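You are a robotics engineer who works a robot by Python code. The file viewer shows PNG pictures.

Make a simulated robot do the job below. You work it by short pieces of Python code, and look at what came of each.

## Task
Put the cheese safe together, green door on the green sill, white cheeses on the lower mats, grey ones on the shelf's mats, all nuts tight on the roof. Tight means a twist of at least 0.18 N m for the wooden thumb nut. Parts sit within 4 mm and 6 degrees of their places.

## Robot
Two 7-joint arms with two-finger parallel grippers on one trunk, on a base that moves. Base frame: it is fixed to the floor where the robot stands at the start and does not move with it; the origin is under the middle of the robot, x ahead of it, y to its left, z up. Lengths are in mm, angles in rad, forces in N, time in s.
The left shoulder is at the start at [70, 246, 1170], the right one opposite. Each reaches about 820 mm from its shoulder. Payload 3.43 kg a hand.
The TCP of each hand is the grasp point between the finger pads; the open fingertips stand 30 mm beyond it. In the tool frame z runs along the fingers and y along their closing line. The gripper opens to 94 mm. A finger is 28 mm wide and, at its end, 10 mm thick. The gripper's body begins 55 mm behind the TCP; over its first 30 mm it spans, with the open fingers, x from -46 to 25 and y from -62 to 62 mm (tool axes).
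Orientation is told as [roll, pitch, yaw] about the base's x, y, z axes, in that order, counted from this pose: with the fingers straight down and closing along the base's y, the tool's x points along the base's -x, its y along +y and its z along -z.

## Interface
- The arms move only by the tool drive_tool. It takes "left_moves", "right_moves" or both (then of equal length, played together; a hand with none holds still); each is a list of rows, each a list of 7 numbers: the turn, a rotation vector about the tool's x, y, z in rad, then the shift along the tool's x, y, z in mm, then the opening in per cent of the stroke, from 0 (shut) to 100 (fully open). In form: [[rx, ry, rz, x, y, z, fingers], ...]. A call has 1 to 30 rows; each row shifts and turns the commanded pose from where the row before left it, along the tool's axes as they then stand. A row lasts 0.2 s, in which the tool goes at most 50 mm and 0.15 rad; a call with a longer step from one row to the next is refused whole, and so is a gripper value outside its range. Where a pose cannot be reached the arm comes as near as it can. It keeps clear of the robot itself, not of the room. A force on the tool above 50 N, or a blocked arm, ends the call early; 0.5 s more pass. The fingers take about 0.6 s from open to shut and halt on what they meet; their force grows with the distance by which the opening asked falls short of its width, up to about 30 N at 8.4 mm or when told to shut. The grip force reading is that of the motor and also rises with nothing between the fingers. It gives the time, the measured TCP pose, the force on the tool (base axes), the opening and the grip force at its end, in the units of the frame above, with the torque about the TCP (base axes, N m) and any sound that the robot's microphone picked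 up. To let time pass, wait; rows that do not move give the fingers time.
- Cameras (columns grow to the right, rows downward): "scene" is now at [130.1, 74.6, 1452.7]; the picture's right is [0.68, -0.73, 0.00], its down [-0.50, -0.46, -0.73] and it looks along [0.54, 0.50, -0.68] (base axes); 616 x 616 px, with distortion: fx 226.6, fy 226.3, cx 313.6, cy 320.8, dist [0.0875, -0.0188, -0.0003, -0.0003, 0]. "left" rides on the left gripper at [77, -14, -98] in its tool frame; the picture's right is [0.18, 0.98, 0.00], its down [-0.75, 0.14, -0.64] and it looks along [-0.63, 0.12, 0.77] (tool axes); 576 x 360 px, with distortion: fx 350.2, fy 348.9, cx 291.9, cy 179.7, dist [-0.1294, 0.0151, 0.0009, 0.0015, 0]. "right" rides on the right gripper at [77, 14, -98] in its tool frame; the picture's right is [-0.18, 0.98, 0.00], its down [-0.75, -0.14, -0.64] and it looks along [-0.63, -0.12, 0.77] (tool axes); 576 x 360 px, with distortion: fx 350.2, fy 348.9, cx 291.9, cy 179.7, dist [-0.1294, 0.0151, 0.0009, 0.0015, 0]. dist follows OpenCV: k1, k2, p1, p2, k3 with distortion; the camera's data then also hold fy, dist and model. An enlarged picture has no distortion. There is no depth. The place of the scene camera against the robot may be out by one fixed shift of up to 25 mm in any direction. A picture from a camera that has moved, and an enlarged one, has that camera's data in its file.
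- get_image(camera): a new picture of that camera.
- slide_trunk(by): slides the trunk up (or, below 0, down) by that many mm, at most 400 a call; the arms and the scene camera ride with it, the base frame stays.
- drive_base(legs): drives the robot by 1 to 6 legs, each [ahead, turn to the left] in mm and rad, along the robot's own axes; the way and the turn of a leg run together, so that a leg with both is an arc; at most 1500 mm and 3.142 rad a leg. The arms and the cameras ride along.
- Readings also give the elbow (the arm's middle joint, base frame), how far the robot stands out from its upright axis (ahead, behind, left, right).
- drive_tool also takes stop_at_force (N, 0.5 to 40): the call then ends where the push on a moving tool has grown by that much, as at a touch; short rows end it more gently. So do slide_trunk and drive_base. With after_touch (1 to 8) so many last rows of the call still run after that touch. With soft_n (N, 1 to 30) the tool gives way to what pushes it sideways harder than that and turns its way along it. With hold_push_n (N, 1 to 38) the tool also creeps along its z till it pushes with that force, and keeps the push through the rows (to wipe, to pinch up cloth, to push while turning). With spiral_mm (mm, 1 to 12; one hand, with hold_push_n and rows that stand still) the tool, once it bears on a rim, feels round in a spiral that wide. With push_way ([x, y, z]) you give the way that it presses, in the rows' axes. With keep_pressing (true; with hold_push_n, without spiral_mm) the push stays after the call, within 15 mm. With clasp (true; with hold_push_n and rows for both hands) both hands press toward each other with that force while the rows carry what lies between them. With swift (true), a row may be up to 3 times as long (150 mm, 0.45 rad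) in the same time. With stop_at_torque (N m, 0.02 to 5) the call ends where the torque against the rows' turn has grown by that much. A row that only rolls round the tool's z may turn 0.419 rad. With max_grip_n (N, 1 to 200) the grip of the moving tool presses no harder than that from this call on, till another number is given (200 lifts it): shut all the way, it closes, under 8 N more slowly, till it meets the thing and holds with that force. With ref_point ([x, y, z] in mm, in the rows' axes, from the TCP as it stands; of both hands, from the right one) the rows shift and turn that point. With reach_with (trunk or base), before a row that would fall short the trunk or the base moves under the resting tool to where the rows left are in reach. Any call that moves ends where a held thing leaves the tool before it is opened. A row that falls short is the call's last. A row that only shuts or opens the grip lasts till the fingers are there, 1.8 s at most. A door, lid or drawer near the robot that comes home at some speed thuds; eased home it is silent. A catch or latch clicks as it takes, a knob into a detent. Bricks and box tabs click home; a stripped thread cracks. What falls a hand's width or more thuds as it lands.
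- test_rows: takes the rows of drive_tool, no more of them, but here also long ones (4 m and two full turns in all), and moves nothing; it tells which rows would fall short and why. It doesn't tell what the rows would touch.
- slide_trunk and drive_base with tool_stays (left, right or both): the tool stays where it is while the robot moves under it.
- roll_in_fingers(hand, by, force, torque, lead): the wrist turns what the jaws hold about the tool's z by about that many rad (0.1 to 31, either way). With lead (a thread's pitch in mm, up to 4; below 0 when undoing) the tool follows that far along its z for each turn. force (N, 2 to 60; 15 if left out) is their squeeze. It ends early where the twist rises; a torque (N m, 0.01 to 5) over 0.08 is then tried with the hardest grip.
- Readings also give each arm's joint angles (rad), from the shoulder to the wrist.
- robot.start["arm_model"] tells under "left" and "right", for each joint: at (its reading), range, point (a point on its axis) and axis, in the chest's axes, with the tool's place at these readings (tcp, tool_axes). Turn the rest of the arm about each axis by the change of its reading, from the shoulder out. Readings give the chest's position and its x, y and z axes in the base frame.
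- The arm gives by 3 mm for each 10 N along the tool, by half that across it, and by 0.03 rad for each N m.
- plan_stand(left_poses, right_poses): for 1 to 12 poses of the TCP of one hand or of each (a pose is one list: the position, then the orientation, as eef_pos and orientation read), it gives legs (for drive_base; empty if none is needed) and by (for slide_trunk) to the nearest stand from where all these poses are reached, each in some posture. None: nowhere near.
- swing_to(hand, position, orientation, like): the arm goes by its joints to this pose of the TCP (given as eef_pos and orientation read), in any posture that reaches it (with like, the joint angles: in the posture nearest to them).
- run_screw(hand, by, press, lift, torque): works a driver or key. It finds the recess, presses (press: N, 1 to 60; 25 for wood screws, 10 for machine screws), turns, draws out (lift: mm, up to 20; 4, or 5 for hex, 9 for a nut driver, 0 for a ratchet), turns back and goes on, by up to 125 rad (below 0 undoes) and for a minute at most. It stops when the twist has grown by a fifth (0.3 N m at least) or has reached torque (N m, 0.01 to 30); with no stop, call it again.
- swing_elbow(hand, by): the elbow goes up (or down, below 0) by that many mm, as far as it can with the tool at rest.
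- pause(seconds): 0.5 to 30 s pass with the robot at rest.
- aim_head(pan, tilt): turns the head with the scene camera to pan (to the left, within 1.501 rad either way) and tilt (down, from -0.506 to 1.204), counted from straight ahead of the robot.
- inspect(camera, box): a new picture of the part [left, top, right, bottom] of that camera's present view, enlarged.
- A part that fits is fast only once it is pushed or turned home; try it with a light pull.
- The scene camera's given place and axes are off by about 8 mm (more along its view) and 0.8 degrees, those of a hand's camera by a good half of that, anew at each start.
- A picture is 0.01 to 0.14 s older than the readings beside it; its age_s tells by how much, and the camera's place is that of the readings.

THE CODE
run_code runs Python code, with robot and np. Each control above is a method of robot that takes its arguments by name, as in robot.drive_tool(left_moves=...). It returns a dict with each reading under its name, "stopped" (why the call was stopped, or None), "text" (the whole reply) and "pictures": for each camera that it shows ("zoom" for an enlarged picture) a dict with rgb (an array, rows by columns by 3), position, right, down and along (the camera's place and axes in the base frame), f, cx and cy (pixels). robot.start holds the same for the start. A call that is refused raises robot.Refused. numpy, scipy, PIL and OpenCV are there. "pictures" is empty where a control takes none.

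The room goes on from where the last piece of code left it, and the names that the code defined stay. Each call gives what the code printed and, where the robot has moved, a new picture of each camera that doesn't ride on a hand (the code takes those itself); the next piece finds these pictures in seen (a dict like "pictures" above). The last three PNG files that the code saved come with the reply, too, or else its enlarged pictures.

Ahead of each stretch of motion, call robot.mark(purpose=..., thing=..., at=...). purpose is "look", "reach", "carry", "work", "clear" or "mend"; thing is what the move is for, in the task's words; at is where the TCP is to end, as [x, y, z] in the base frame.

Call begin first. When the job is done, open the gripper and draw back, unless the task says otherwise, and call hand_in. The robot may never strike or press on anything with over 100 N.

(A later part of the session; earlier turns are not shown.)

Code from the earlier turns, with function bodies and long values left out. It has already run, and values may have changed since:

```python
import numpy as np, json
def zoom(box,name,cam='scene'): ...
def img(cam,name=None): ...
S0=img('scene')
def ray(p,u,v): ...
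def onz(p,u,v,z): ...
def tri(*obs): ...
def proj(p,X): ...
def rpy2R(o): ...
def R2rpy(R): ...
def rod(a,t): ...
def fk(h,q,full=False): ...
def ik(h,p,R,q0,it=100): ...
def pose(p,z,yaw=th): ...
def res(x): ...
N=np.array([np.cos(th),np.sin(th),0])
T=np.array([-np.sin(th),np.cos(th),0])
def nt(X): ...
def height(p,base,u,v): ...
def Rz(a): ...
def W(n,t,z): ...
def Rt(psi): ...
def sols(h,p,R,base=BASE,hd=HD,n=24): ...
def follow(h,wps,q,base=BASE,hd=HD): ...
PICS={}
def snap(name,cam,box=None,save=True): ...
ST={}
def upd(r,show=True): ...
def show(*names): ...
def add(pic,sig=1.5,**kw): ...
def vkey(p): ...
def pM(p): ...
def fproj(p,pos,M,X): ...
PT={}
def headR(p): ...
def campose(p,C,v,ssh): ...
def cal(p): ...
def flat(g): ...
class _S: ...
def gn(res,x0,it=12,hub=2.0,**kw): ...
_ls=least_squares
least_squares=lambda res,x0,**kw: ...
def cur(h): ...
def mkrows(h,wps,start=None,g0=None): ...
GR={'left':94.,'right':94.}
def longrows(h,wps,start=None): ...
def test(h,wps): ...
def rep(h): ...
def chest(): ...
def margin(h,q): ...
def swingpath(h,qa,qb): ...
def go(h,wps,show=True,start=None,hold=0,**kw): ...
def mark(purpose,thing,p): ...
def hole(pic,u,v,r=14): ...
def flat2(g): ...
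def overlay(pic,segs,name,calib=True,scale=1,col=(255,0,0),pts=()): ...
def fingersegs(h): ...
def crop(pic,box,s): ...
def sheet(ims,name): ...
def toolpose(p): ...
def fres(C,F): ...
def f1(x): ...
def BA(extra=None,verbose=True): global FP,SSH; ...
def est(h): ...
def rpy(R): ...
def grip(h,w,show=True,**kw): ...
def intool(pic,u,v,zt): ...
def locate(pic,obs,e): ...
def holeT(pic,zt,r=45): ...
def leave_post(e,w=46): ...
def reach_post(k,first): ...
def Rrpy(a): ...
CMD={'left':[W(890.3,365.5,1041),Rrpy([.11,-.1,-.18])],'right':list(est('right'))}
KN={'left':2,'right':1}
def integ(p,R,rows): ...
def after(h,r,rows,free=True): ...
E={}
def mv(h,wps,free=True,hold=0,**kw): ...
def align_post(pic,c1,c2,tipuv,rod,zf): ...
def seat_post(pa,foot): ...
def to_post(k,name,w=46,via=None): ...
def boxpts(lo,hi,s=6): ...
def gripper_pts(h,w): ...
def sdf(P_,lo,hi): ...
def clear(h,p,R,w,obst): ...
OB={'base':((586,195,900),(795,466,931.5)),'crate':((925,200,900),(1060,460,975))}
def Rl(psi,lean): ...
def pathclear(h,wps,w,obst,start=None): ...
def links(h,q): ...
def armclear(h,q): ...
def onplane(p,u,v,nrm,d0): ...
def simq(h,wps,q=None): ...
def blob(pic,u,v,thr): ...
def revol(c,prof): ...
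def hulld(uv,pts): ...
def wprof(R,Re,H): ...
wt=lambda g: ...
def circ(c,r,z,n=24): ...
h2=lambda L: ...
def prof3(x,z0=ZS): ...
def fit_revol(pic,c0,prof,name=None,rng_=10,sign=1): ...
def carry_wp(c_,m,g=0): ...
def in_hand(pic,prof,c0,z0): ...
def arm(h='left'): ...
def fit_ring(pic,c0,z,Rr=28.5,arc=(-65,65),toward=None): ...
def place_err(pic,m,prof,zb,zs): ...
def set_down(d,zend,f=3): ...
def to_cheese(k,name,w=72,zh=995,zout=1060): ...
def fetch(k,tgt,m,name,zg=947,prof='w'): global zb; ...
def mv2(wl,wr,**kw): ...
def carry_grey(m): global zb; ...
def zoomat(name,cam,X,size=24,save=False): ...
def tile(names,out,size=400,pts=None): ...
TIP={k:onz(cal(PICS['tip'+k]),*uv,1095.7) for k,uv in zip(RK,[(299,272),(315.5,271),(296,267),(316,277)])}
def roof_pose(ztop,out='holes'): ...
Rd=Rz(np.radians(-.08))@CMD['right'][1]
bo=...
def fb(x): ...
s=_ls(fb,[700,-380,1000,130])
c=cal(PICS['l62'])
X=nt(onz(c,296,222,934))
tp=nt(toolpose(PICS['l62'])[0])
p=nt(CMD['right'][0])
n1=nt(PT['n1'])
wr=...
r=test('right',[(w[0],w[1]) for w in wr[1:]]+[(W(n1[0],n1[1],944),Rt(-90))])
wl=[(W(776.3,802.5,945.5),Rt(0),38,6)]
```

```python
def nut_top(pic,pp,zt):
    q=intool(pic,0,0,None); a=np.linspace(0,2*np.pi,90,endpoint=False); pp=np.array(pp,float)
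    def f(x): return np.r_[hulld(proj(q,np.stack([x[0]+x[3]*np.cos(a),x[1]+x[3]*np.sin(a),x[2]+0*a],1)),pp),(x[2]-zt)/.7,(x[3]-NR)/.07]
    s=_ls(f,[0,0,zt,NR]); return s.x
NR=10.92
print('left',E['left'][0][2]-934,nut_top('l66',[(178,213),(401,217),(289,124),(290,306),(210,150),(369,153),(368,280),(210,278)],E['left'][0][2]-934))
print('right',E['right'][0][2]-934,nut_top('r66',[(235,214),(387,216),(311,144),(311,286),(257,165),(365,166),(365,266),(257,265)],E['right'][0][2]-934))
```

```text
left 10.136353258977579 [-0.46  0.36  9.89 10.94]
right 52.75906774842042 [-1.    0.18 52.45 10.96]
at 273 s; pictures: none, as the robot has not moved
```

```python
grip('left',0,max_grip_n=200); E['left']=est('left'); zn=E['left'][0][2]-909.3; print(zn)
tip=nt(TIP['FL']); p=CMD['left'][0].copy()
wp=[(p+[0,0,40],Rt(0),0,20),(W(720,690,1140),Rt(0),0,45),(W(tip[0]+6,tip[1]+14,1165),Rt(0),0,45),(W(tip[0],tip[1],1156),Rt(0),0,10)]
pathclear('left',wp,28,OB); r=test('left',[(w[0],w[1]) for w in wp]+[(W(tip[0],tip[1],1115),Rt(0))]); assert 'every row' in r['text']
mark('carry','thumb nut, front left',W(tip[0],tip[1],1130)); r=mv('left',wp); arm(); print([l for l in r['text'].split('\n') if 'allow' in l])
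snap('l67','left',[205,30,365,190]); zoomat('s67','scene',TIP['FL']+[0,0,25],40,True)
```

```text
left t 273.3 ntz [776.61 802.49 943.5 ] rpy deg [-0.29  0.29 -0.24] w 27.1 gf 29.9 F [ 0.35 -0.22 -0.8 ] Tq [ 0.02  0.02 -0.01] q [ 1.98  1.19  0.51  1.04 -0.69 -1.29  0.15] stop: None
34.62246805674863
[(12.6, 'waffle', np.float64(0.12)), (52.6, 'waffle', np.float64(0.12)), (39.6, 'rodFL', np.float64(0.88)), (32.5, 'rodFL', np.float64(1.0))]
every row is in reach
left t 276.9 est [ 605.77  445.65 1158.01] [-0.11 -0.08 -0.29] cmd [ 605.8  445.3 1156.4] [-0.02 -0.02 -0.06] w 27.1 gf 29.9 F [0.66 1.04 0.3 ] Tq [-0.    0.02 -0.02] q [ 2.59  1.3   0.86  2.35 -0.57 -1.96  1.76]
elbow [ 434.27  735.21 1324.8 ] ('rodFL', 253)
["left joints allow a turn about the tool's z of: [4.887, -1.396]"]
at 277 s; pictures: scene, l67.png, s67.png
```

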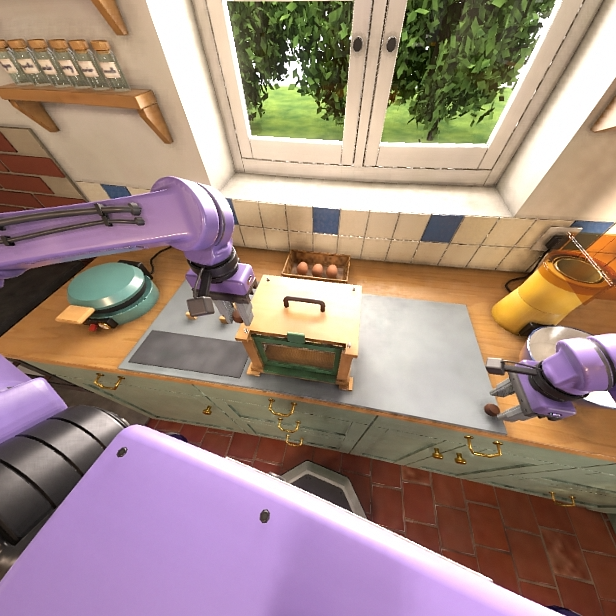

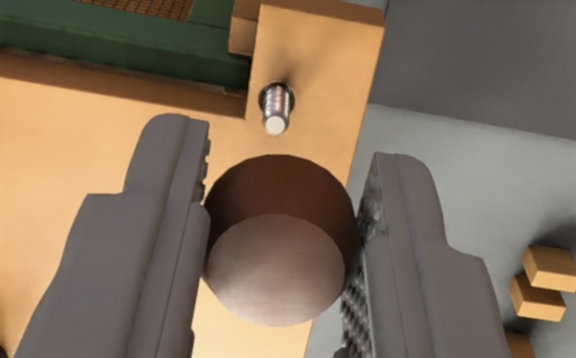

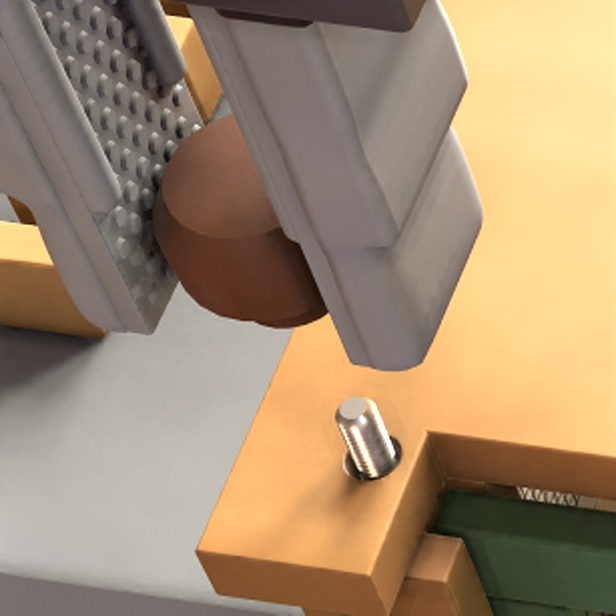

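```python
nT=nut_top('l67',[(206,268),(345,270),(276,214),(277,326),(227,230),(325,232),(325,310),(227,308)],zn-24.7); print('nut',nT)
zt=E['left'][0][2]-1095.7
for dz in(-1,0,1): print('tip',intool('l67',275.5,124.5,zt+dz))
print('tip by scene',nt(onz(cal(PICS['s67']),353,409,1095.7)),'tool',nt(toolpose(PICS['l67'])[0]),nt(E['left'][0]))
```

```text
nut [-0.37 -0.04  9.67 10.94]
tip [ 1.01 -1.75 61.31]
tip [ 0.56 -1.71 62.31]
tip [ 0.1  -1.66 63.31]
tip by scene [ 605.56  445.08 1095.7 ] tool [ 606.76  445.72 1157.32] [ 605.77  445.65 1158.01]
at 277 s; pictures: none, as the robot has not moved
```

```python
p=CMD['left'][0]+W(-0.8,-1.4,0); Rd=Rt(0)
mark('work','thumb nut, front left',[p[0],p[1],1118])
r=mv('left',[([p[0],p[1],1137],Rd,0,5),([p[0],p[1],1122],Rd,0,1.5)],free=False,stop_at_force=3)
print('hub bottom',E['left'][0][2]-zn)
snap('l68','left',[205,30,365,190]); zoomat('s68','scene',TIP['FL']+[0,0,10],40,True)
```

```text
left t 280.3 est [ 604.08  443.78 1120.51] [-0.16 -0.03 -0.29] cmd [ 605.   443.9 1122. ] [-0.  0. -0.] w 27.1 gf 29.5 F [-0.51  0.06 -0.2 ] Tq [-0.01  0.01 -0.03] q [ 2.52  1.31  0.81  2.38 -0.71 -1.86  1.72]
   ["stopped in row 14 (left hand): the force on the tool changed by as much as was asked; the commanded pose now lies on the row's line, as far along as the tool got"]
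hub bottom 1085.890049413729
at 280 s; pictures: scene, l68.png, s68.png
```

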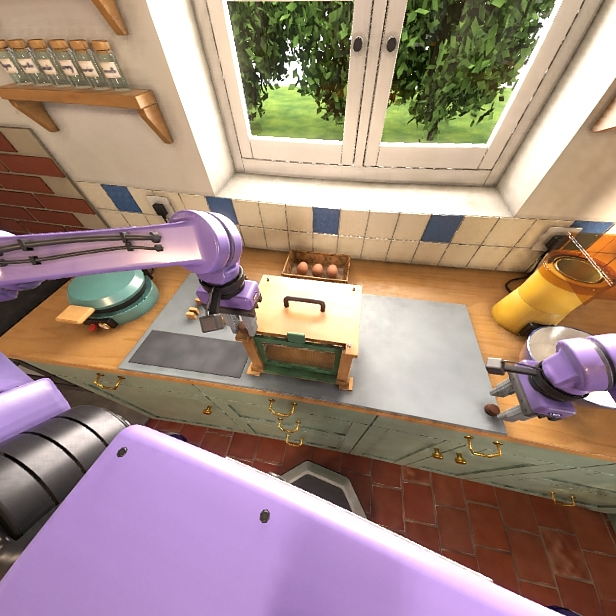

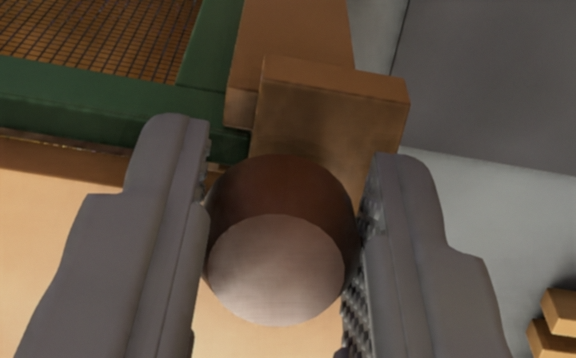

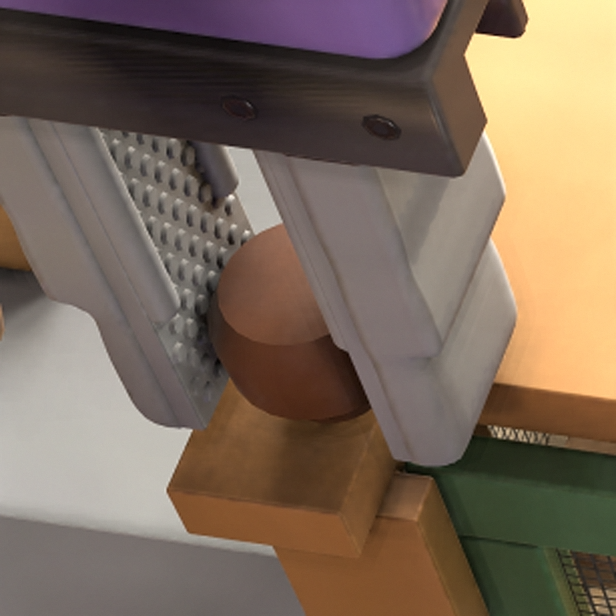

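```python
def roll(h,by=20,torque=0.25,lead=1.0,force=15):
    r=robot.roll_in_fingers(hand=h,by=by,force=force,torque=torque,lead=lead); upd(r,False)
    ex=[l for l in r['text'].split('\n') if not any(l.startswith(k) for k in ('left_','right_','trunk travel','robot x','stands out','chest ','head pan'))]
    print(ex); e=est(h); E[h]=e; CMD[h]=[e[0].copy(),e[1].copy()]; KN[h]=1; GR[h]=ST[h+'_grip_width']
    print(h,'est',nt(e[0]),rpy(e[1]),'w',ST[h+'_grip_width'],'F',nt(np.array(ST[h+'_ft_force'])),'Tq',ST[h+'_ft_torque'],'q',ST[h+'_joint angles'])
    return r
r=roll('left')
snap('l69','left',[205,30,365,190]); zoomat('s69','scene',TIP['FL']+[0,0,10],40,True)
```

```text
['t: 338.3', 'fingers rolled: 20.001', 'strokes: 7']
left est [ 604.73  444.68 1118.73] [ -0.08   0.26 113.78] w 41.9 F [-0.06 -0.51  0.8 ] Tq [-0.01, 0.01, 0.02] q [2.73, 1.244, 0.581, 2.386, -0.723, -1.744, -2.646]
at 338 s; pictures: scene, l69.png, s69.png
```

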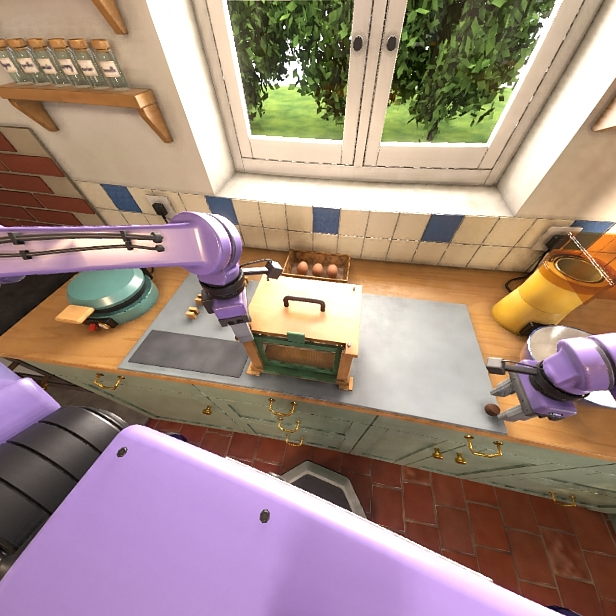

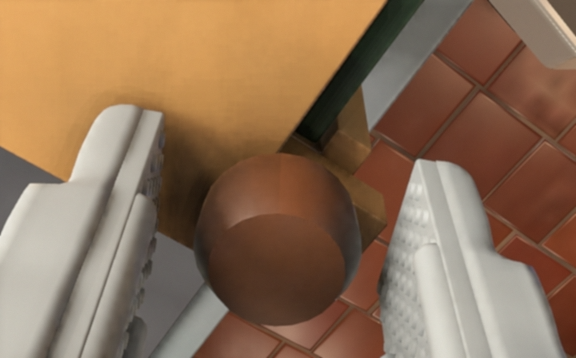

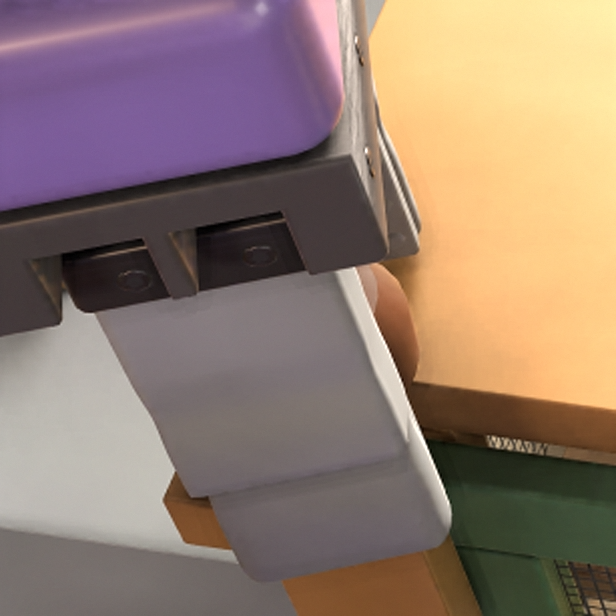

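```python
nT=nut_top('l69',[(209,268),(345,270),(277,214),(278,325),(229,231),(326,232),(326,309),(229,308)],10); print('nut',nT,'hub bottom',E['left'][0][2]-nT[2]-24.7)
r=roll('left',by=12)
snap('l70','left',[205,30,365,190]); zoomat('s70','scene',TIP['FL']+[0,0,10],40,True)
```

```text
nut [-0.72  0.24 10.3  10.89] hub bottom 1083.7358762900433
['t: 381.8', 'fingers rolled: 8.168', 'strokes: 5', 'stopped: the twist at the wrist rose to the torque asked for']
left est [ 605.2   444.27 1116.6 ] [ -0.1   -0.24 179.21] w 41.9 F [-0.06  0.76  0.2 ] Tq [0.01, 0.01, 0.0] q [2.761, 1.206, 0.534, 2.379, -0.721, -1.703, -1.532]
at 382 s; pictures: scene, l70.png, s70.png
```

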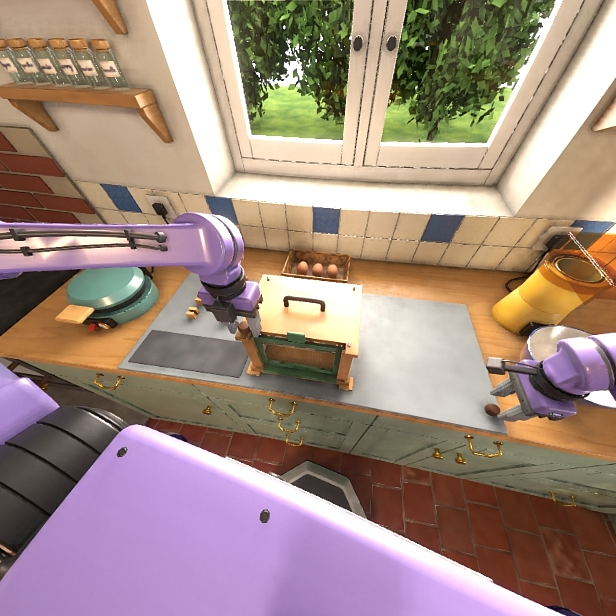

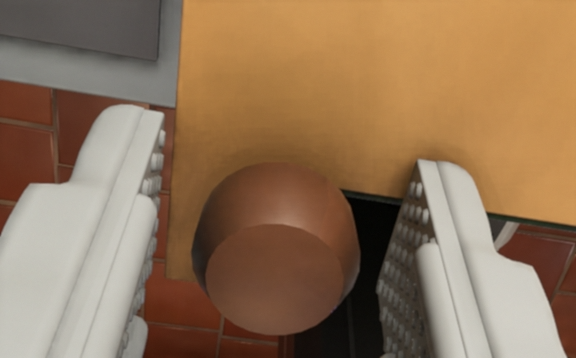

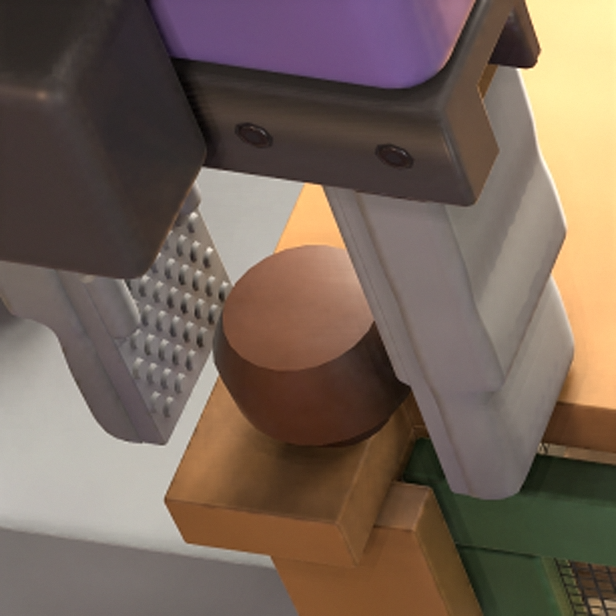

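```python
def nut_scene(pic,pp,xy):
    c=cal(PICS[pic]); a=np.linspace(0,2*np.pi,90,endpoint=False); pp=np.array(pp,float)
    def f(x): return np.r_[hulld(proj(c,W(x[0],x[1],x[2])+np.stack([x[3]*np.cos(a),x[3]*np.sin(a),0*a],1)),pp),(x[:2]-xy)/.15,(x[3]-NR)/.1]
    s=_ls(f,[*xy,1108,NR]); return s.x,np.abs(s.fun[:len(pp)]).max()
print(nut_scene('s70',[(222,325),(232,288),(265,258),(318,245),(345,249),(374,320),(340,356),(280,372),(240,358)],nt(TIP['FL'])[:2]))
nT=nut_top('l70',[(206,280),(343,280),(275,225),(275,334),(226,241),(324,242),(324,319),(226,319)],E['left'][0][2]-1108.2); print(nT)
c=cal(PICS['s70']); print('roof corner z',nt(onplane(c,165,498,T,nt(TIP['FL'])[1]+20)),nt(onplane(c,165,498,N,nt(TIP['FL'])[0]-20)))
c=cal(PICS['s27']); print('nut on mat: top z',height(c,W(878.26,399.94,0),178.5,277.5))
```

```text
(array([ 605.72,  445.31, 1107.64,   11.02]), np.float64(0.9284017398870787))
[-1.57  0.01  8.63 10.9 ]
roof corner z [ 586.17  465.21 1082.85] [ 585.81  464.88 1083.5 ]
nut on mat: top z 933.9040790455259
at 382 s; pictures: none, as the robot has not moved
```

```python
OB['rodFL']=((592,431,1083),(620,459,1108))
n2=nt(PT['n2b']); p=nt(CMD['left'][0]); R0_=CMD['left'][1]
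wl=[(W(p[0],p[1],1160),R0_,42,20),(W(820,430,1165),Rt(-105),40,40),(W(n2[0]-3,n2[1],1080),Rt(-90),38,35),(W(n2[0]-.5,n2[1]-.5,988),Rt(-90),38,25)]
pathclear('left',wl+[(W(n2[0],n2[1],944),Rt(-90))],40,OB); q=simq('left',wl+[(W(n2[0],n2[1],944),Rt(-90))])
r=test('left',[(w[0],w[1]) for w in wl]+[(W(n2[0],n2[1],944),Rt(-90))])
tip=nt(TIP['FR'])
simq('right',[(W(n1[0],n1[1],944),Rt(-90)),(W(590,0,1150),Rt(-90)),(W(tip[0],tip[1],1156),Rt(-90)),(W(tip[0],tip[1],1116),Rt(-90))])
```

```text
[(5.1, 'rodFL', np.float64(0.12)), (22.7, 'rodFL', np.float64(0.12)), (21.5, 'roof', np.float64(0.5)), (18.8, 'roof', np.float64(0.62)), (17.6, 'peg1', np.float64(0.5))]
0.0 [ 2.86  1.18  0.57  2.34 -0.55 -1.81 -1.52] elbow [ 423.  725. 1364.] ('rodFL', 242)
0.0 [ 2.43  0.54  0.53  1.43 -0.32 -1.54 -0.84] elbow [ 529.  582. 1426.] ('rodBL', 263)
0.0 [ 2.13  0.37  0.53  1.14 -0.29 -1.41 -0.71] elbow [ 582.  526. 1374.] ('rodBL', 202)
0.0 [ 1.95  0.34  0.52  1.09 -0.38 -1.22 -0.77] elbow [ 601.  516. 1328.] ('rodBL', 126)
0.0 [ 1.84  0.32  0.52  1.03 -0.4  -1.16 -0.8 ] elbow [ 608.  510. 1300.] ('rodBL', 92)
every row is in reach
0.0 [ 1.38  1.31  1.44  2.02  0.92  1.56 -1.45] elbow [ 301. -294. 1226.] ('postFR', 350)
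0.0 [ 1.76  0.99  1.65  2.13  1.05  2.12 -1.31] elbow [ 386. -261. 1286.] ('rodFR', 324)
0.0 [ 1.72  0.28  1.7   1.8   1.03  2.11 -0.91] elbow [ 515. -104. 1296.] ('rodFR', 248)
0.0 [ 1.64  0.28  1.66  1.83  0.98  2.04 -0.86] elbow [ 517. -107. 1273.] ('rodFR', 210)
at 382 s; pictures: scene
```

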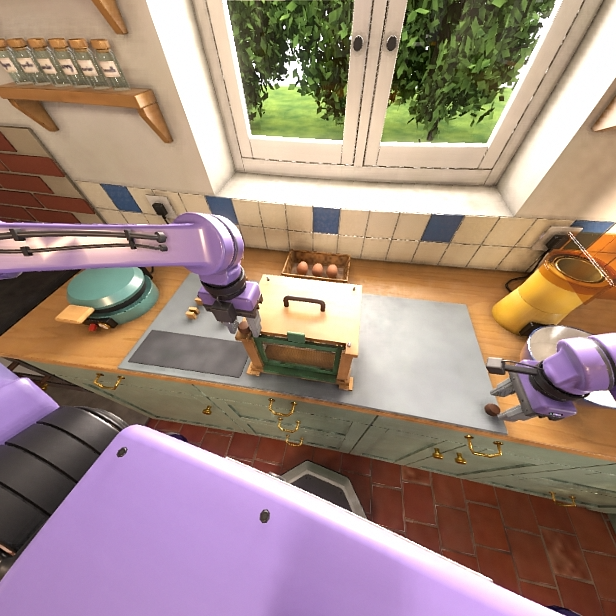

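```python
wr=[(W(585.6,-142.7,945.8),Rt(-90),38,6)]
mark('reach','thumb nuts',W(585.6,-142.7,945.8))
mv2(wl,wr); arm('left'); arm('right')
snap('r71','right',[212,90,372,190]); snap('l71','left',[226,30,336,130]); snap('s71','scene',[200,215,340,355])
```

```text
left t 386.6 est [879.86 398.19 988.9 ] [  0.12   0.3  -89.93] cmd [878.81 398.82 988.45] [  0.06   0.15 -89.97] w 38.1 F [-0.63 -0.32  0.3 ] q [ 1.9   0.39  0.64  1.08 -0.49 -1.28 -0.7 ] None
right t 386.6 est [ 586.05 -142.62  945.29] [  0.28  -0.11 -89.79] cmd [ 585.69 -142.68  945.7 ] [  0.06  -0.02 -89.96] w 38.4 F [-0.13 -0.38 -0.8 ] q [ 1.39  1.31  1.43  2.02  0.93  1.55 -1.46] None
elbow [ 601.84  527.71 1317.3 ] ('rodBL', 126)
elbow [ 302.9  -292.99 1226.2 ] ('postFR', 352)
at 387 s; pictures: scene, r71.png, l71.png, s71.png
```

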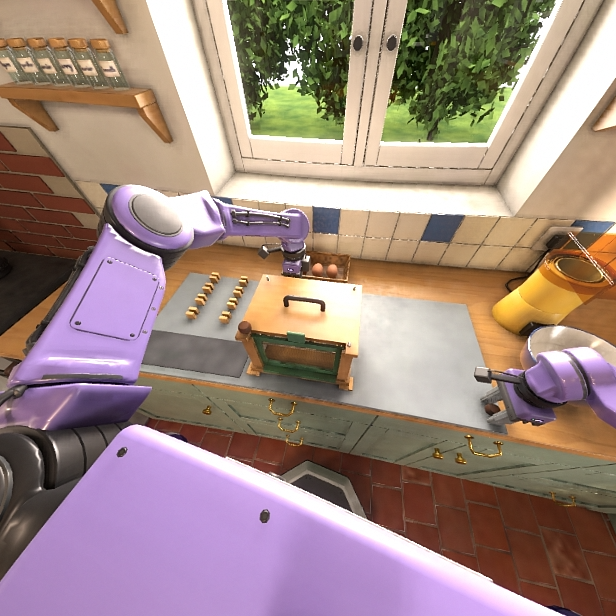

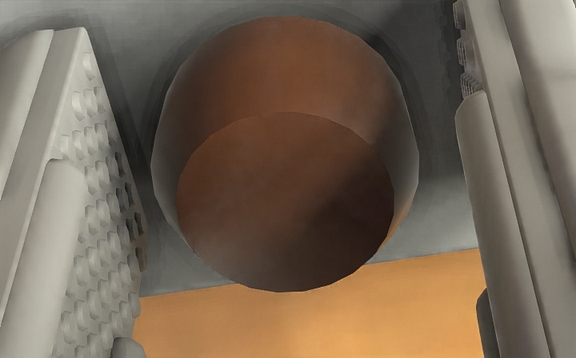

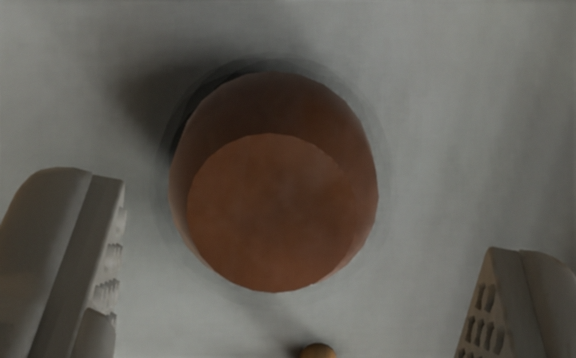

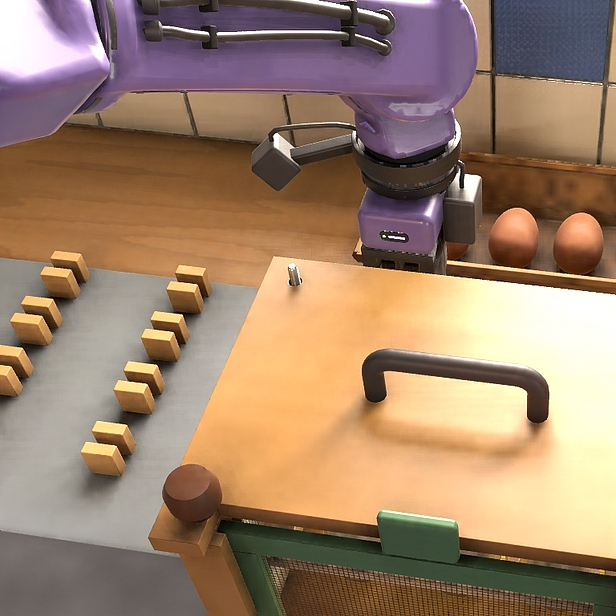

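```python
nT=nut_top('r71',[(177,203),(394,200),(287,112),(285,292),(208,140),(362,138),(362,265),(209,266)],E['right'][0][2]-934); print('right nut',nT)
print('left nut',nut_top('l71',[(188,208),(356,214),(272,133),(273,291),(212,154),(332,157),(332,269),(213,267)],E['left'][0][2]-934))
assert abs(nT[0])<1.2
grip('right',0); E['right']=est('right'); znr=E['right'][0][2]-909.3; print(znr)
tip=nt(TIP['FR']); p=CMD['right'][0].copy()
wp=[(p+[0,0,40],Rt(-90),0,20),(W(592,30,1140),Rt(-90),0,45),(W(tip[0],tip[1]-16,1165),Rt(-90),0,45),(W(tip[0],tip[1],1157),Rt(-90),0,10)]
pathclear('right',wp,28,OB); r=test('right',[(w[0],w[1]) for w in wp]+[(W(tip[0],tip[1],1115),Rt(-90))]); assert 'every row' in r['text']
mark('carry','thumb nut, front right',W(tip[0],tip[1],1122)); r=mv('right',wp); arm('right'); print([l for l in r['text'].split('\n') if 'allow' in l])
snap('r72','right',[205,30,365,190]); zoomat('s72','scene',TIP['FR']+[0,0,25],40,True)
```

```text
right nut [-0.5  -0.4  10.95 10.95]
left nut [ 0.91 -2.85 54.97 10.91]
right t 387.2 ntz [ 586.31 -143.08  945.1 ] rpy deg [  0.29  -0.11 -89.73] w 27.2 gf 29.9 F [-1.07 -1.01 -0.1 ] Tq [-0.04 -0.01 -0.01] q [ 1.39  1.31  1.43  2.02  0.93  1.55 -1.46] stop: None
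35.77718523725446
[(16.4, 'bowl', np.float64(0.12)), (62.7, 'bowl', np.float64(0.12)), (41.1, 'rodFR', np.float64(1.0)), (33.4, 'rodFR', np.float64(1.0))]
every row is in reach
right t 390.6 est [ 603.62  218.66 1155.72] [  0.23  -0.13 -89.75] cmd [ 605.66  215.69 1156.74] [  0.05  -0.03 -89.95] w 27.2 gf 30.2 F [ 0.06  0.19 -0.4 ] Tq [-0.01  0.01  0.01] q [ 1.72  0.27  1.7   1.8   1.03  2.1  -0.9 ]
elbow [ 517.13 -101.73 1298.5 ] ('rodFR', 247)
["right joints allow a turn about the tool's z of: [4.363, -2.094]"]
at 391 s; pictures: scene, r72.png, s72.png
```

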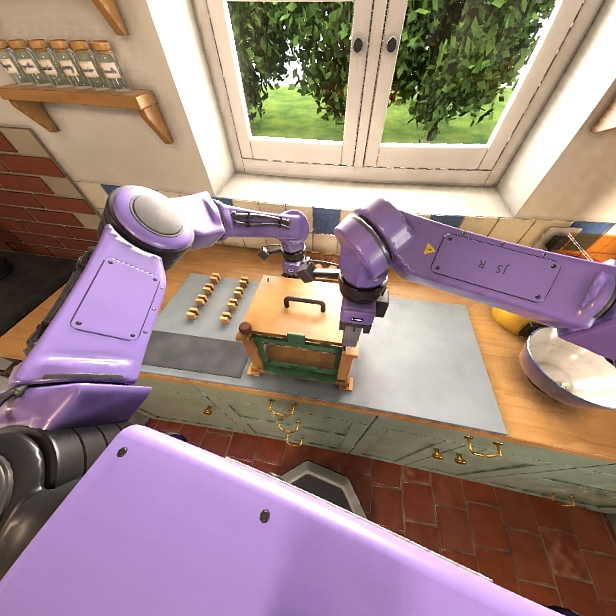

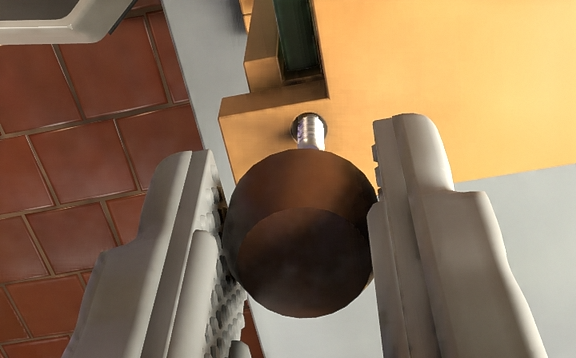

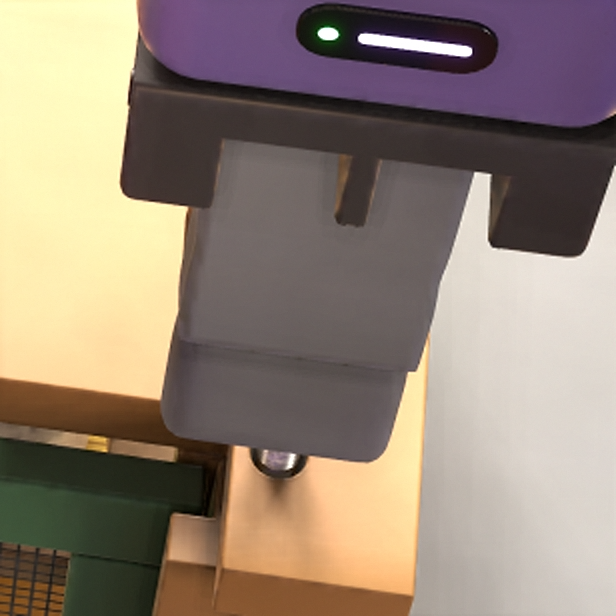

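```python
snap('r72z','right',[270,65,334,105])
zt=E['right'][0][2]-1083.3; print(zt,intool('r72',309,129,zt),intool('r72',310.5,129,zt),nt(toolpose(PICS['r72'])[0]))
print(nut_top('r72',[(237,265),(372,260),(304,209),(305,317),(256,226),(352,222),(352,299),(258,302)],znr-24.6))
print('roof corner',intool('r72',218,116,zt),intool('r72',328,97,zt))
```

```text
72.42055384811079 [-5.04  0.06 72.42] [-5.1   0.4  72.42] [ 603.61  218.16 1155.94]
[-0.61 -0.07 10.96 10.94]
roof corner [  1.83 -19.83  72.42] [ 1.7   5.61 72.42]
at 391 s; pictures: r72z.png
```

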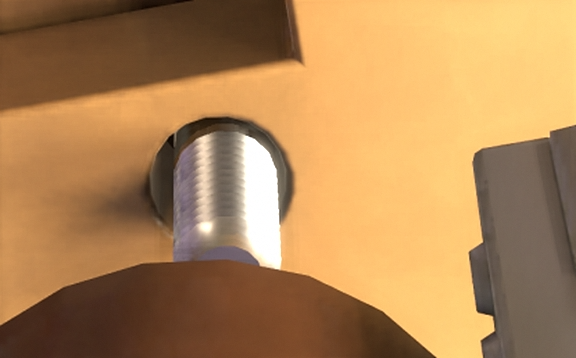

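```python
e=E['right']; print('hole',intool('r72z',221,185,zt),'tip edge',intool('r72z',221,247,zt-12.4))
c=cal(PICS['s72']); a,b=nt(onplane(c,178,342,N,603.6-13.6-11)),nt(onplane(c,409,371,N,603.6-13.6-11)); print('finger',a,b,(a+b)/2,'hole',nt(onz(c,279,451,1083.3)))
d=np.array([0.35,-4.2]); p=CMD['right'][0]+W(d[0],d[1],0)
mark('work','thumb nut, front right',[p[0],p[1],1118])
r=mv('right',[([p[0],p[1],1140],Rt(-90),0,4)],free=False)
snap('r73','right',[205,30,365,190]); zoomat('s73','scene',TIP['FR']+[0,0,15],40,True)
```

```text
hole [-5.16  0.09 72.42] tip edge [-3.06  0.43 60.02]
finger [ 579.    232.93 1150.2 ] [ 579.    205.17 1151.  ] [ 579.    219.05 1150.6 ] hole [ 606.51  214.87 1083.3 ]
right t 392.0 est [ 604.47  212.1  1139.41] [  0.22  -0.04 -89.73] cmd [ 606.01  211.49 1140.  ] [  0.   0. -90.] w 27.2 gf 30.0 F [-0.32 -0.    0.6 ] Tq [-0.02 -0.   -0.01] q [ 1.69  0.29  1.68  1.83  1.02  2.07 -0.89]
at 392 s; pictures: scene, r73.png, s73.png
```

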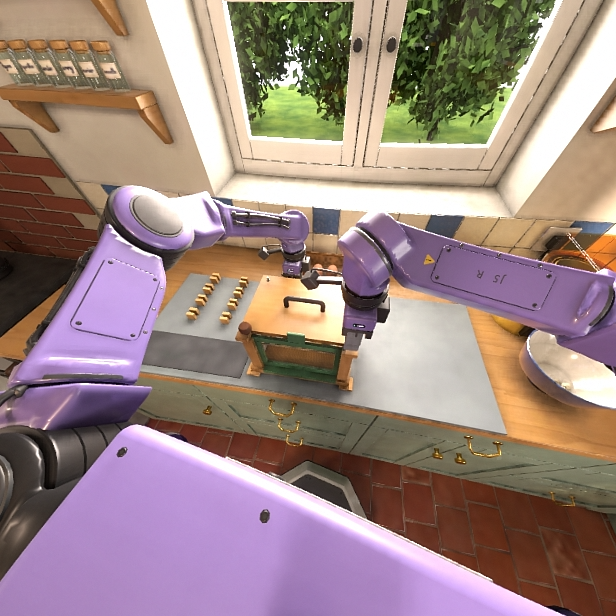

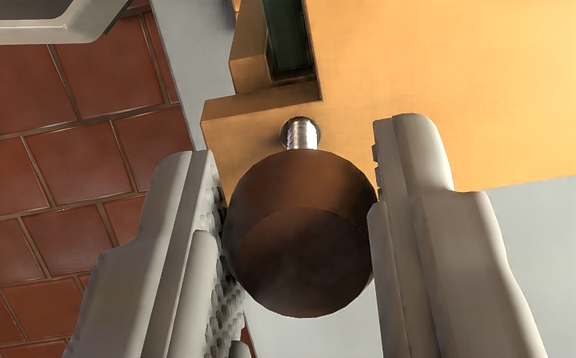

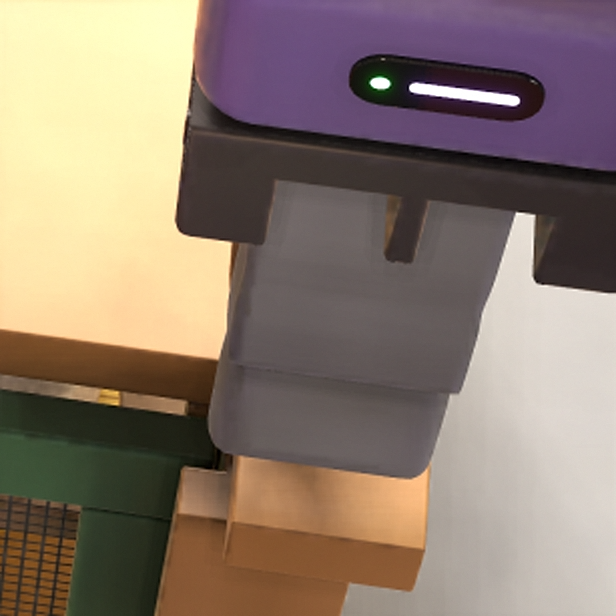

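```python
zt=E['right'][0][2]-1083.3; hT=intool('r73',301.5,132.5,zt); print(hT)
d=np.array([hT[1]+.07,hT[0]+.6]); print(d); p=CMD['right'][0]+W(d[0]*.8,d[1]*.9,0)
r=mv('right',[([p[0],p[1],1135],Rt(-90),0,2),([p[0],p[1],1127],Rt(-90),0,2),([p[0],p[1],1117],Rt(-90),0,1.5)],free=False,stop_at_force=3)
print('hub bottom',E['right'][0][2]-znr)
snap('r74','right',[205,30,365,190])
```

```text
[ 1.87 -0.34 56.11]
[-0.27  2.47]
right t 394.9 est [ 604.61  213.86 1122.21] [  0.4   -0.07 -89.74] cmd [ 605.79  213.71 1122.21] [  0.   0. -90.] w 27.2 gf 29.7 F [2.21 0.   1.  ] Tq [-0.01 -0.06  0.02] q [ 1.66  0.29  1.66  1.84  1.    2.04 -0.86]
   ["stopped in row 12 (right hand): the force on the tool changed by as much as was asked; the commanded pose now lies on the row's line, as far along as the tool got"]
hub bottom 1086.4377312613842
at 395 s; pictures: scene, r74.png
```

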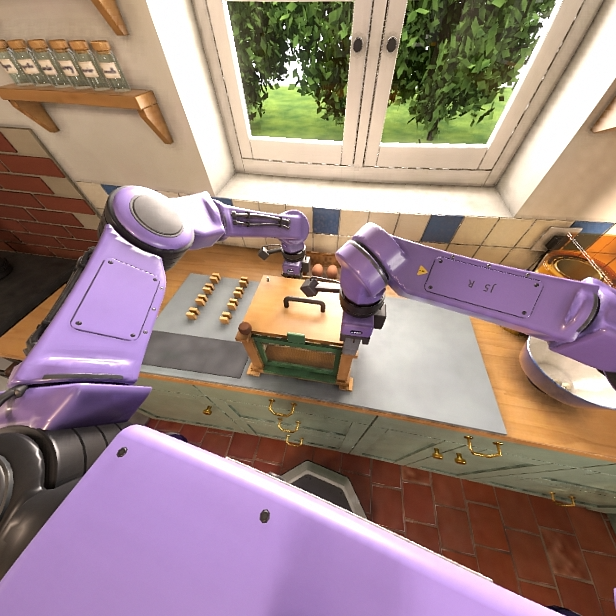

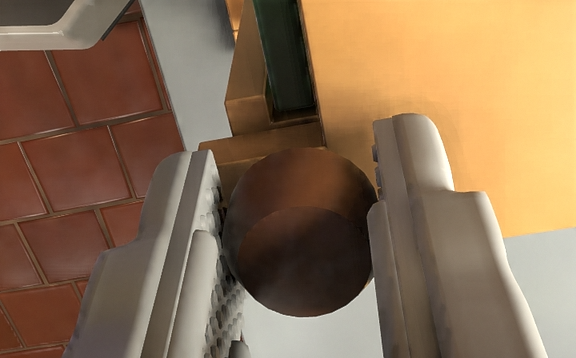

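```python
r=roll('right',by=31)
snap('r75','right',[205,30,365,190]); zoomat('s75','scene',TIP['FR']+[0,0,10],40,True)
```

```text
['t: 454.4', 'fingers rolled: 19.722', 'strokes: 7']
right est [ 605.54  214.14 1119.04] [-0.12 -0.19 39.64] w 42.1 F [-0.47 -0.16 -1.  ] Tq [0.02, -0.02, -0.01] q [1.471, 0.262, 1.817, 1.838, 0.709, 2.274, 3.023]
at 454 s; pictures: scene, r75.png, s75.png
```

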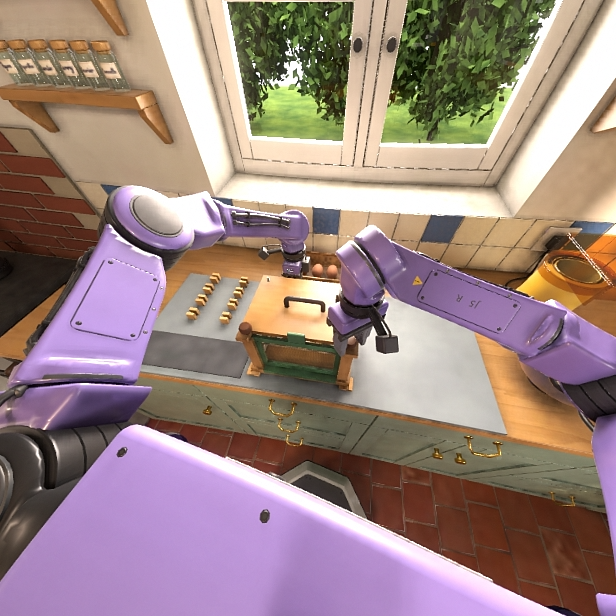

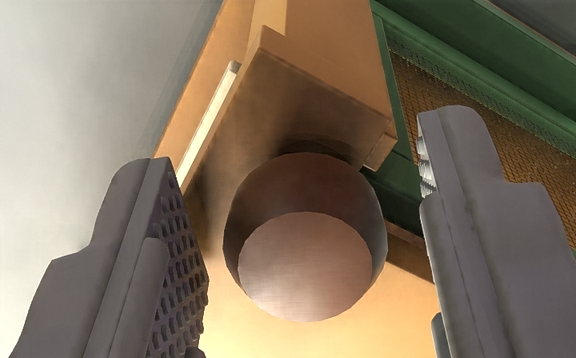

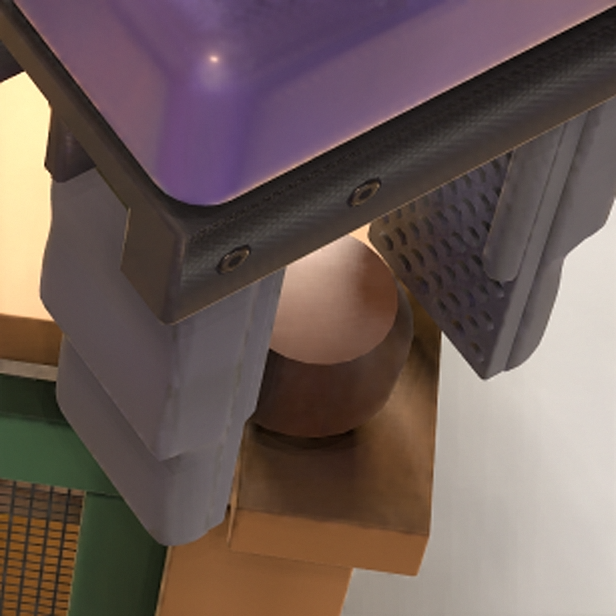

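```python
r=roll('right',by=16)
snap('r76','right',[205,30,365,190]); zoomat('s76','scene',TIP['FR']+[0,0,10],40,True)
```

```text
['t: 487.9', 'fingers rolled: 6.039', 'strokes: 4', 'stopped: the twist at the wrist rose to the torque asked for']
right est [ 605.55  214.34 1119.05] [-0.12  0.1  43.  ] w 40.9 F [0.06 0.51 0.1 ] Tq [0.0, 0.03, -0.01] q [1.487, 0.264, 1.803, 1.833, 0.733, 2.257, 2.974]
at 488 s; pictures: scene, r76.png, s76.png
```

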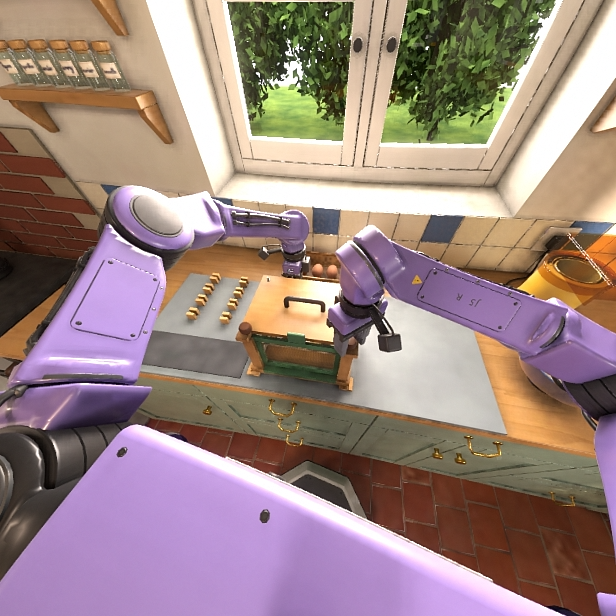

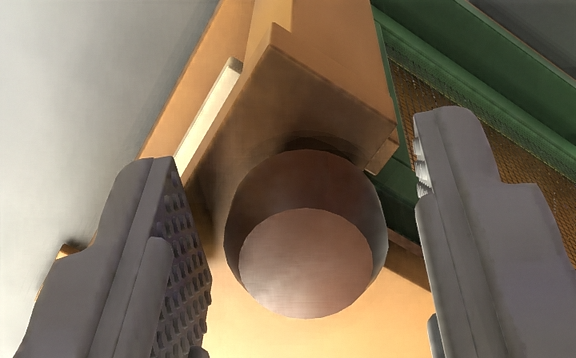

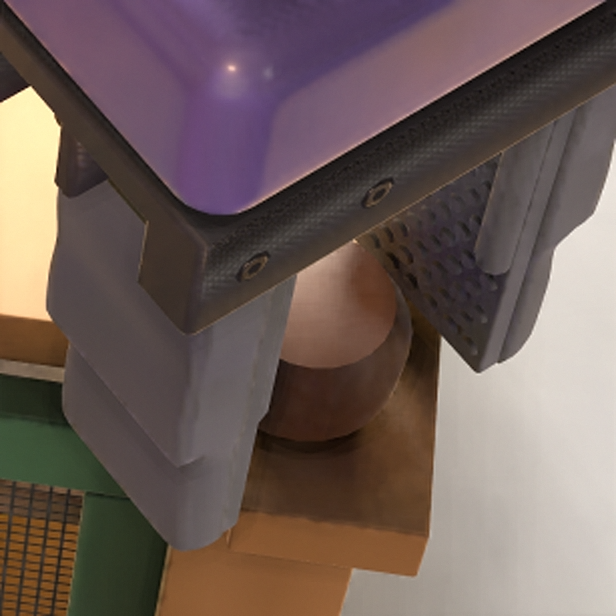

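```python
OB['rodFR']=((592,201,1083),(620,229,1108))
p=nt(CMD['right'][0]); R0_=CMD['right'][1]
wr=[(W(p[0],p[1],1165),R0_,44,20),(W(600,-30,1190),R0_,94,40)]
pathclear('right',wr,44,OB); r=test('right',[(w[0],w[1]) for w in wr]); assert 'every row' in r['text']
wl=[(W(876.8,399.4,945.8),Rt(-90),38,6)]
mark('clear','thumb nut, front right (left hand reaches for the next nut)',W(600,-30,1190))
mv2(wl,wr); arm('left')
snap('l77','left',[200,90,360,190]); zoomat('s77','scene',TIP['FR']+[0,0,10],30,True)
```

```text
[(2.5, 'rodFR', np.float64(0.12)), (30.0, 'rodFR', np.float64(0.12))]
every row is in reach
left t 490.5 est [877.83 398.42 945.79] [  0.16   0.28 -89.96] cmd [877.14 399.07 945.8 ] [  0.05   0.09 -89.99] w 38.1 F [ 0.92  0.85 -0.4 ] q [ 1.81  0.37  0.62  1.04 -0.52 -1.2  -0.74] None
right t 490.5 est [ 598.36  -28.76 1189.19] [-0.   -0.15 43.09] cmd [ 599.18  -29.38 1189.59] [-0.06 -0.02 43.04] w 93.8 F [-1.23 -0.22  1.3 ] q [1.67 1.01 1.84 2.05 0.91 2.36 2.42] None
elbow [ 606.43  521.86 1294.6 ] ('rodBL', 93)
at 491 s; pictures: scene, l77.png, s77.png
```

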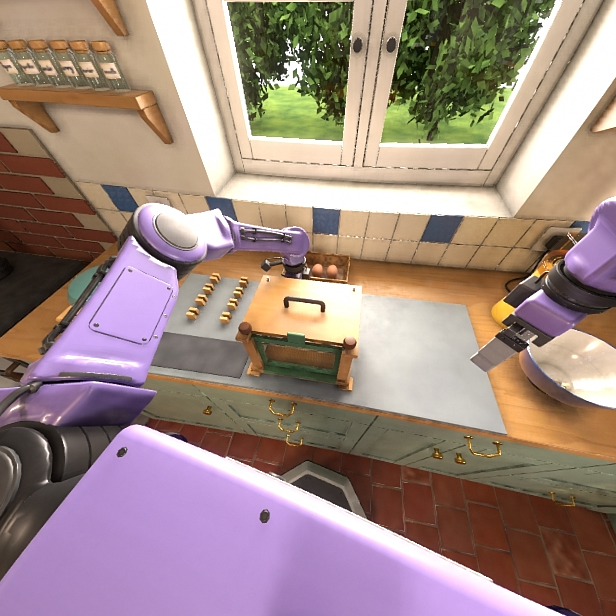

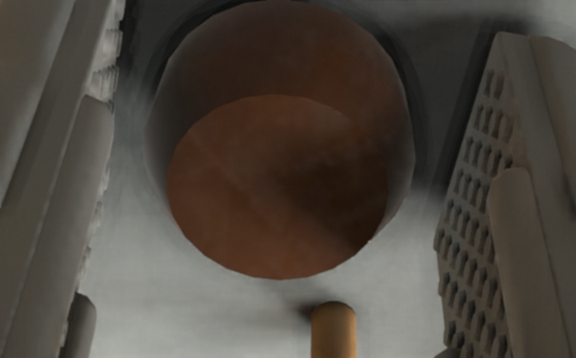

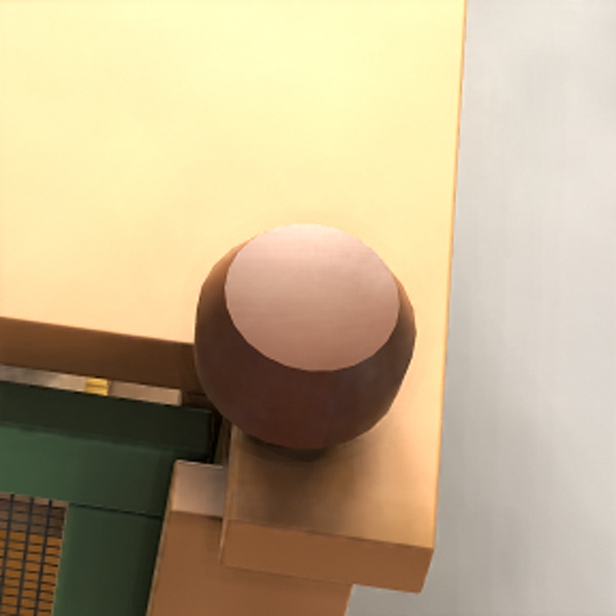

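```python
print(nut_scene('s77',[(225,290),(399,302),(312,223),(313,371),(250,243),(375,248),(374,350),(250,346)],nt(TIP['FR'])[:2]))
nT=nut_top('l77',[(167,185),(389,189),(278,95),(279,278),(199,120),(357,123),(358,252),(199,250)],E['left'][0][2]-934); print(nT)
assert abs(nT[0])<1.5
grip('left',0); E['left']=est('left'); zn=E['left'][0][2]-909.3; print(zn)
tip=nt(TIP['BR']); p=CMD['left'][0].copy()
wp=[(p+[0,0,45],Rt(-90),0,22),(W(872,370,1145),Rt(-90),0,40),(W(tip[0]+8,tip[1]+14,1166),Rt(-90),0,40),(W(tip[0]-.7,tip[1]-1,1159),Rt(-90),0,10)]
pathclear('left',wp,28,OB); r=test('left',[(w[0],w[1]) for w in wp]+[(W(tip[0],tip[1],1115),Rt(-90))]); assert 'every row' in r['text']
mark('carry','thumb nut, back right',W(tip[0],tip[1],1122)); r=mv('left',wp); arm(); print([l for l in r['text'].split('\n') if 'allow' in l])
snap('l78','left',[205,30,365,190]); zoomat('s78','scene',TIP['BR']+[0,0,25],40,True)
```

```text
(array([ 606.16,  214.86, 1108.31,   10.95]), np.float64(2.2937260164274846))
[ 1.35 -1.13 11.84 10.92]
left t 491.2 ntz [877.38 398.63 946.2 ] rpy deg [  0.17   0.17 -89.91] w 27.0 gf 29.8 F [ 0.19  0.25 -0.6 ] Tq [-0.   -0.01  0.02] q [ 1.81  0.37  0.62  1.03 -0.52 -1.2  -0.74] stop: None
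36.21110870169605
[(16.5, 'peg1', np.float64(0.12)), (17.9, 'roof', np.float64(0.25)), (40.6, 'rodBR', np.float64(0.88)), (35.3, 'rodBR', np.float64(1.0))]
every row is in reach
left t 494.6 est [ 773.9   213.37 1159.65] [ -0.05   0.03 -89.88] cmd [ 775.37  214.18 1159.16] [ -0.01   0.01 -89.97] w 27.0 gf 30.0 F [ 0.19 -0.38 -0.3 ] Tq [ 0.01 -0.01 -0.02] q [ 2.29  0.12  0.76  1.31 -0.21 -1.5  -0.25]
elbow [ 557.23  455.71 1429.2 ] ('rodBR', 255)
["left joints allow a turn about the tool's z of: [3.665, -2.618]"]
at 495 s; pictures: scene, l78.png, s78.png
```

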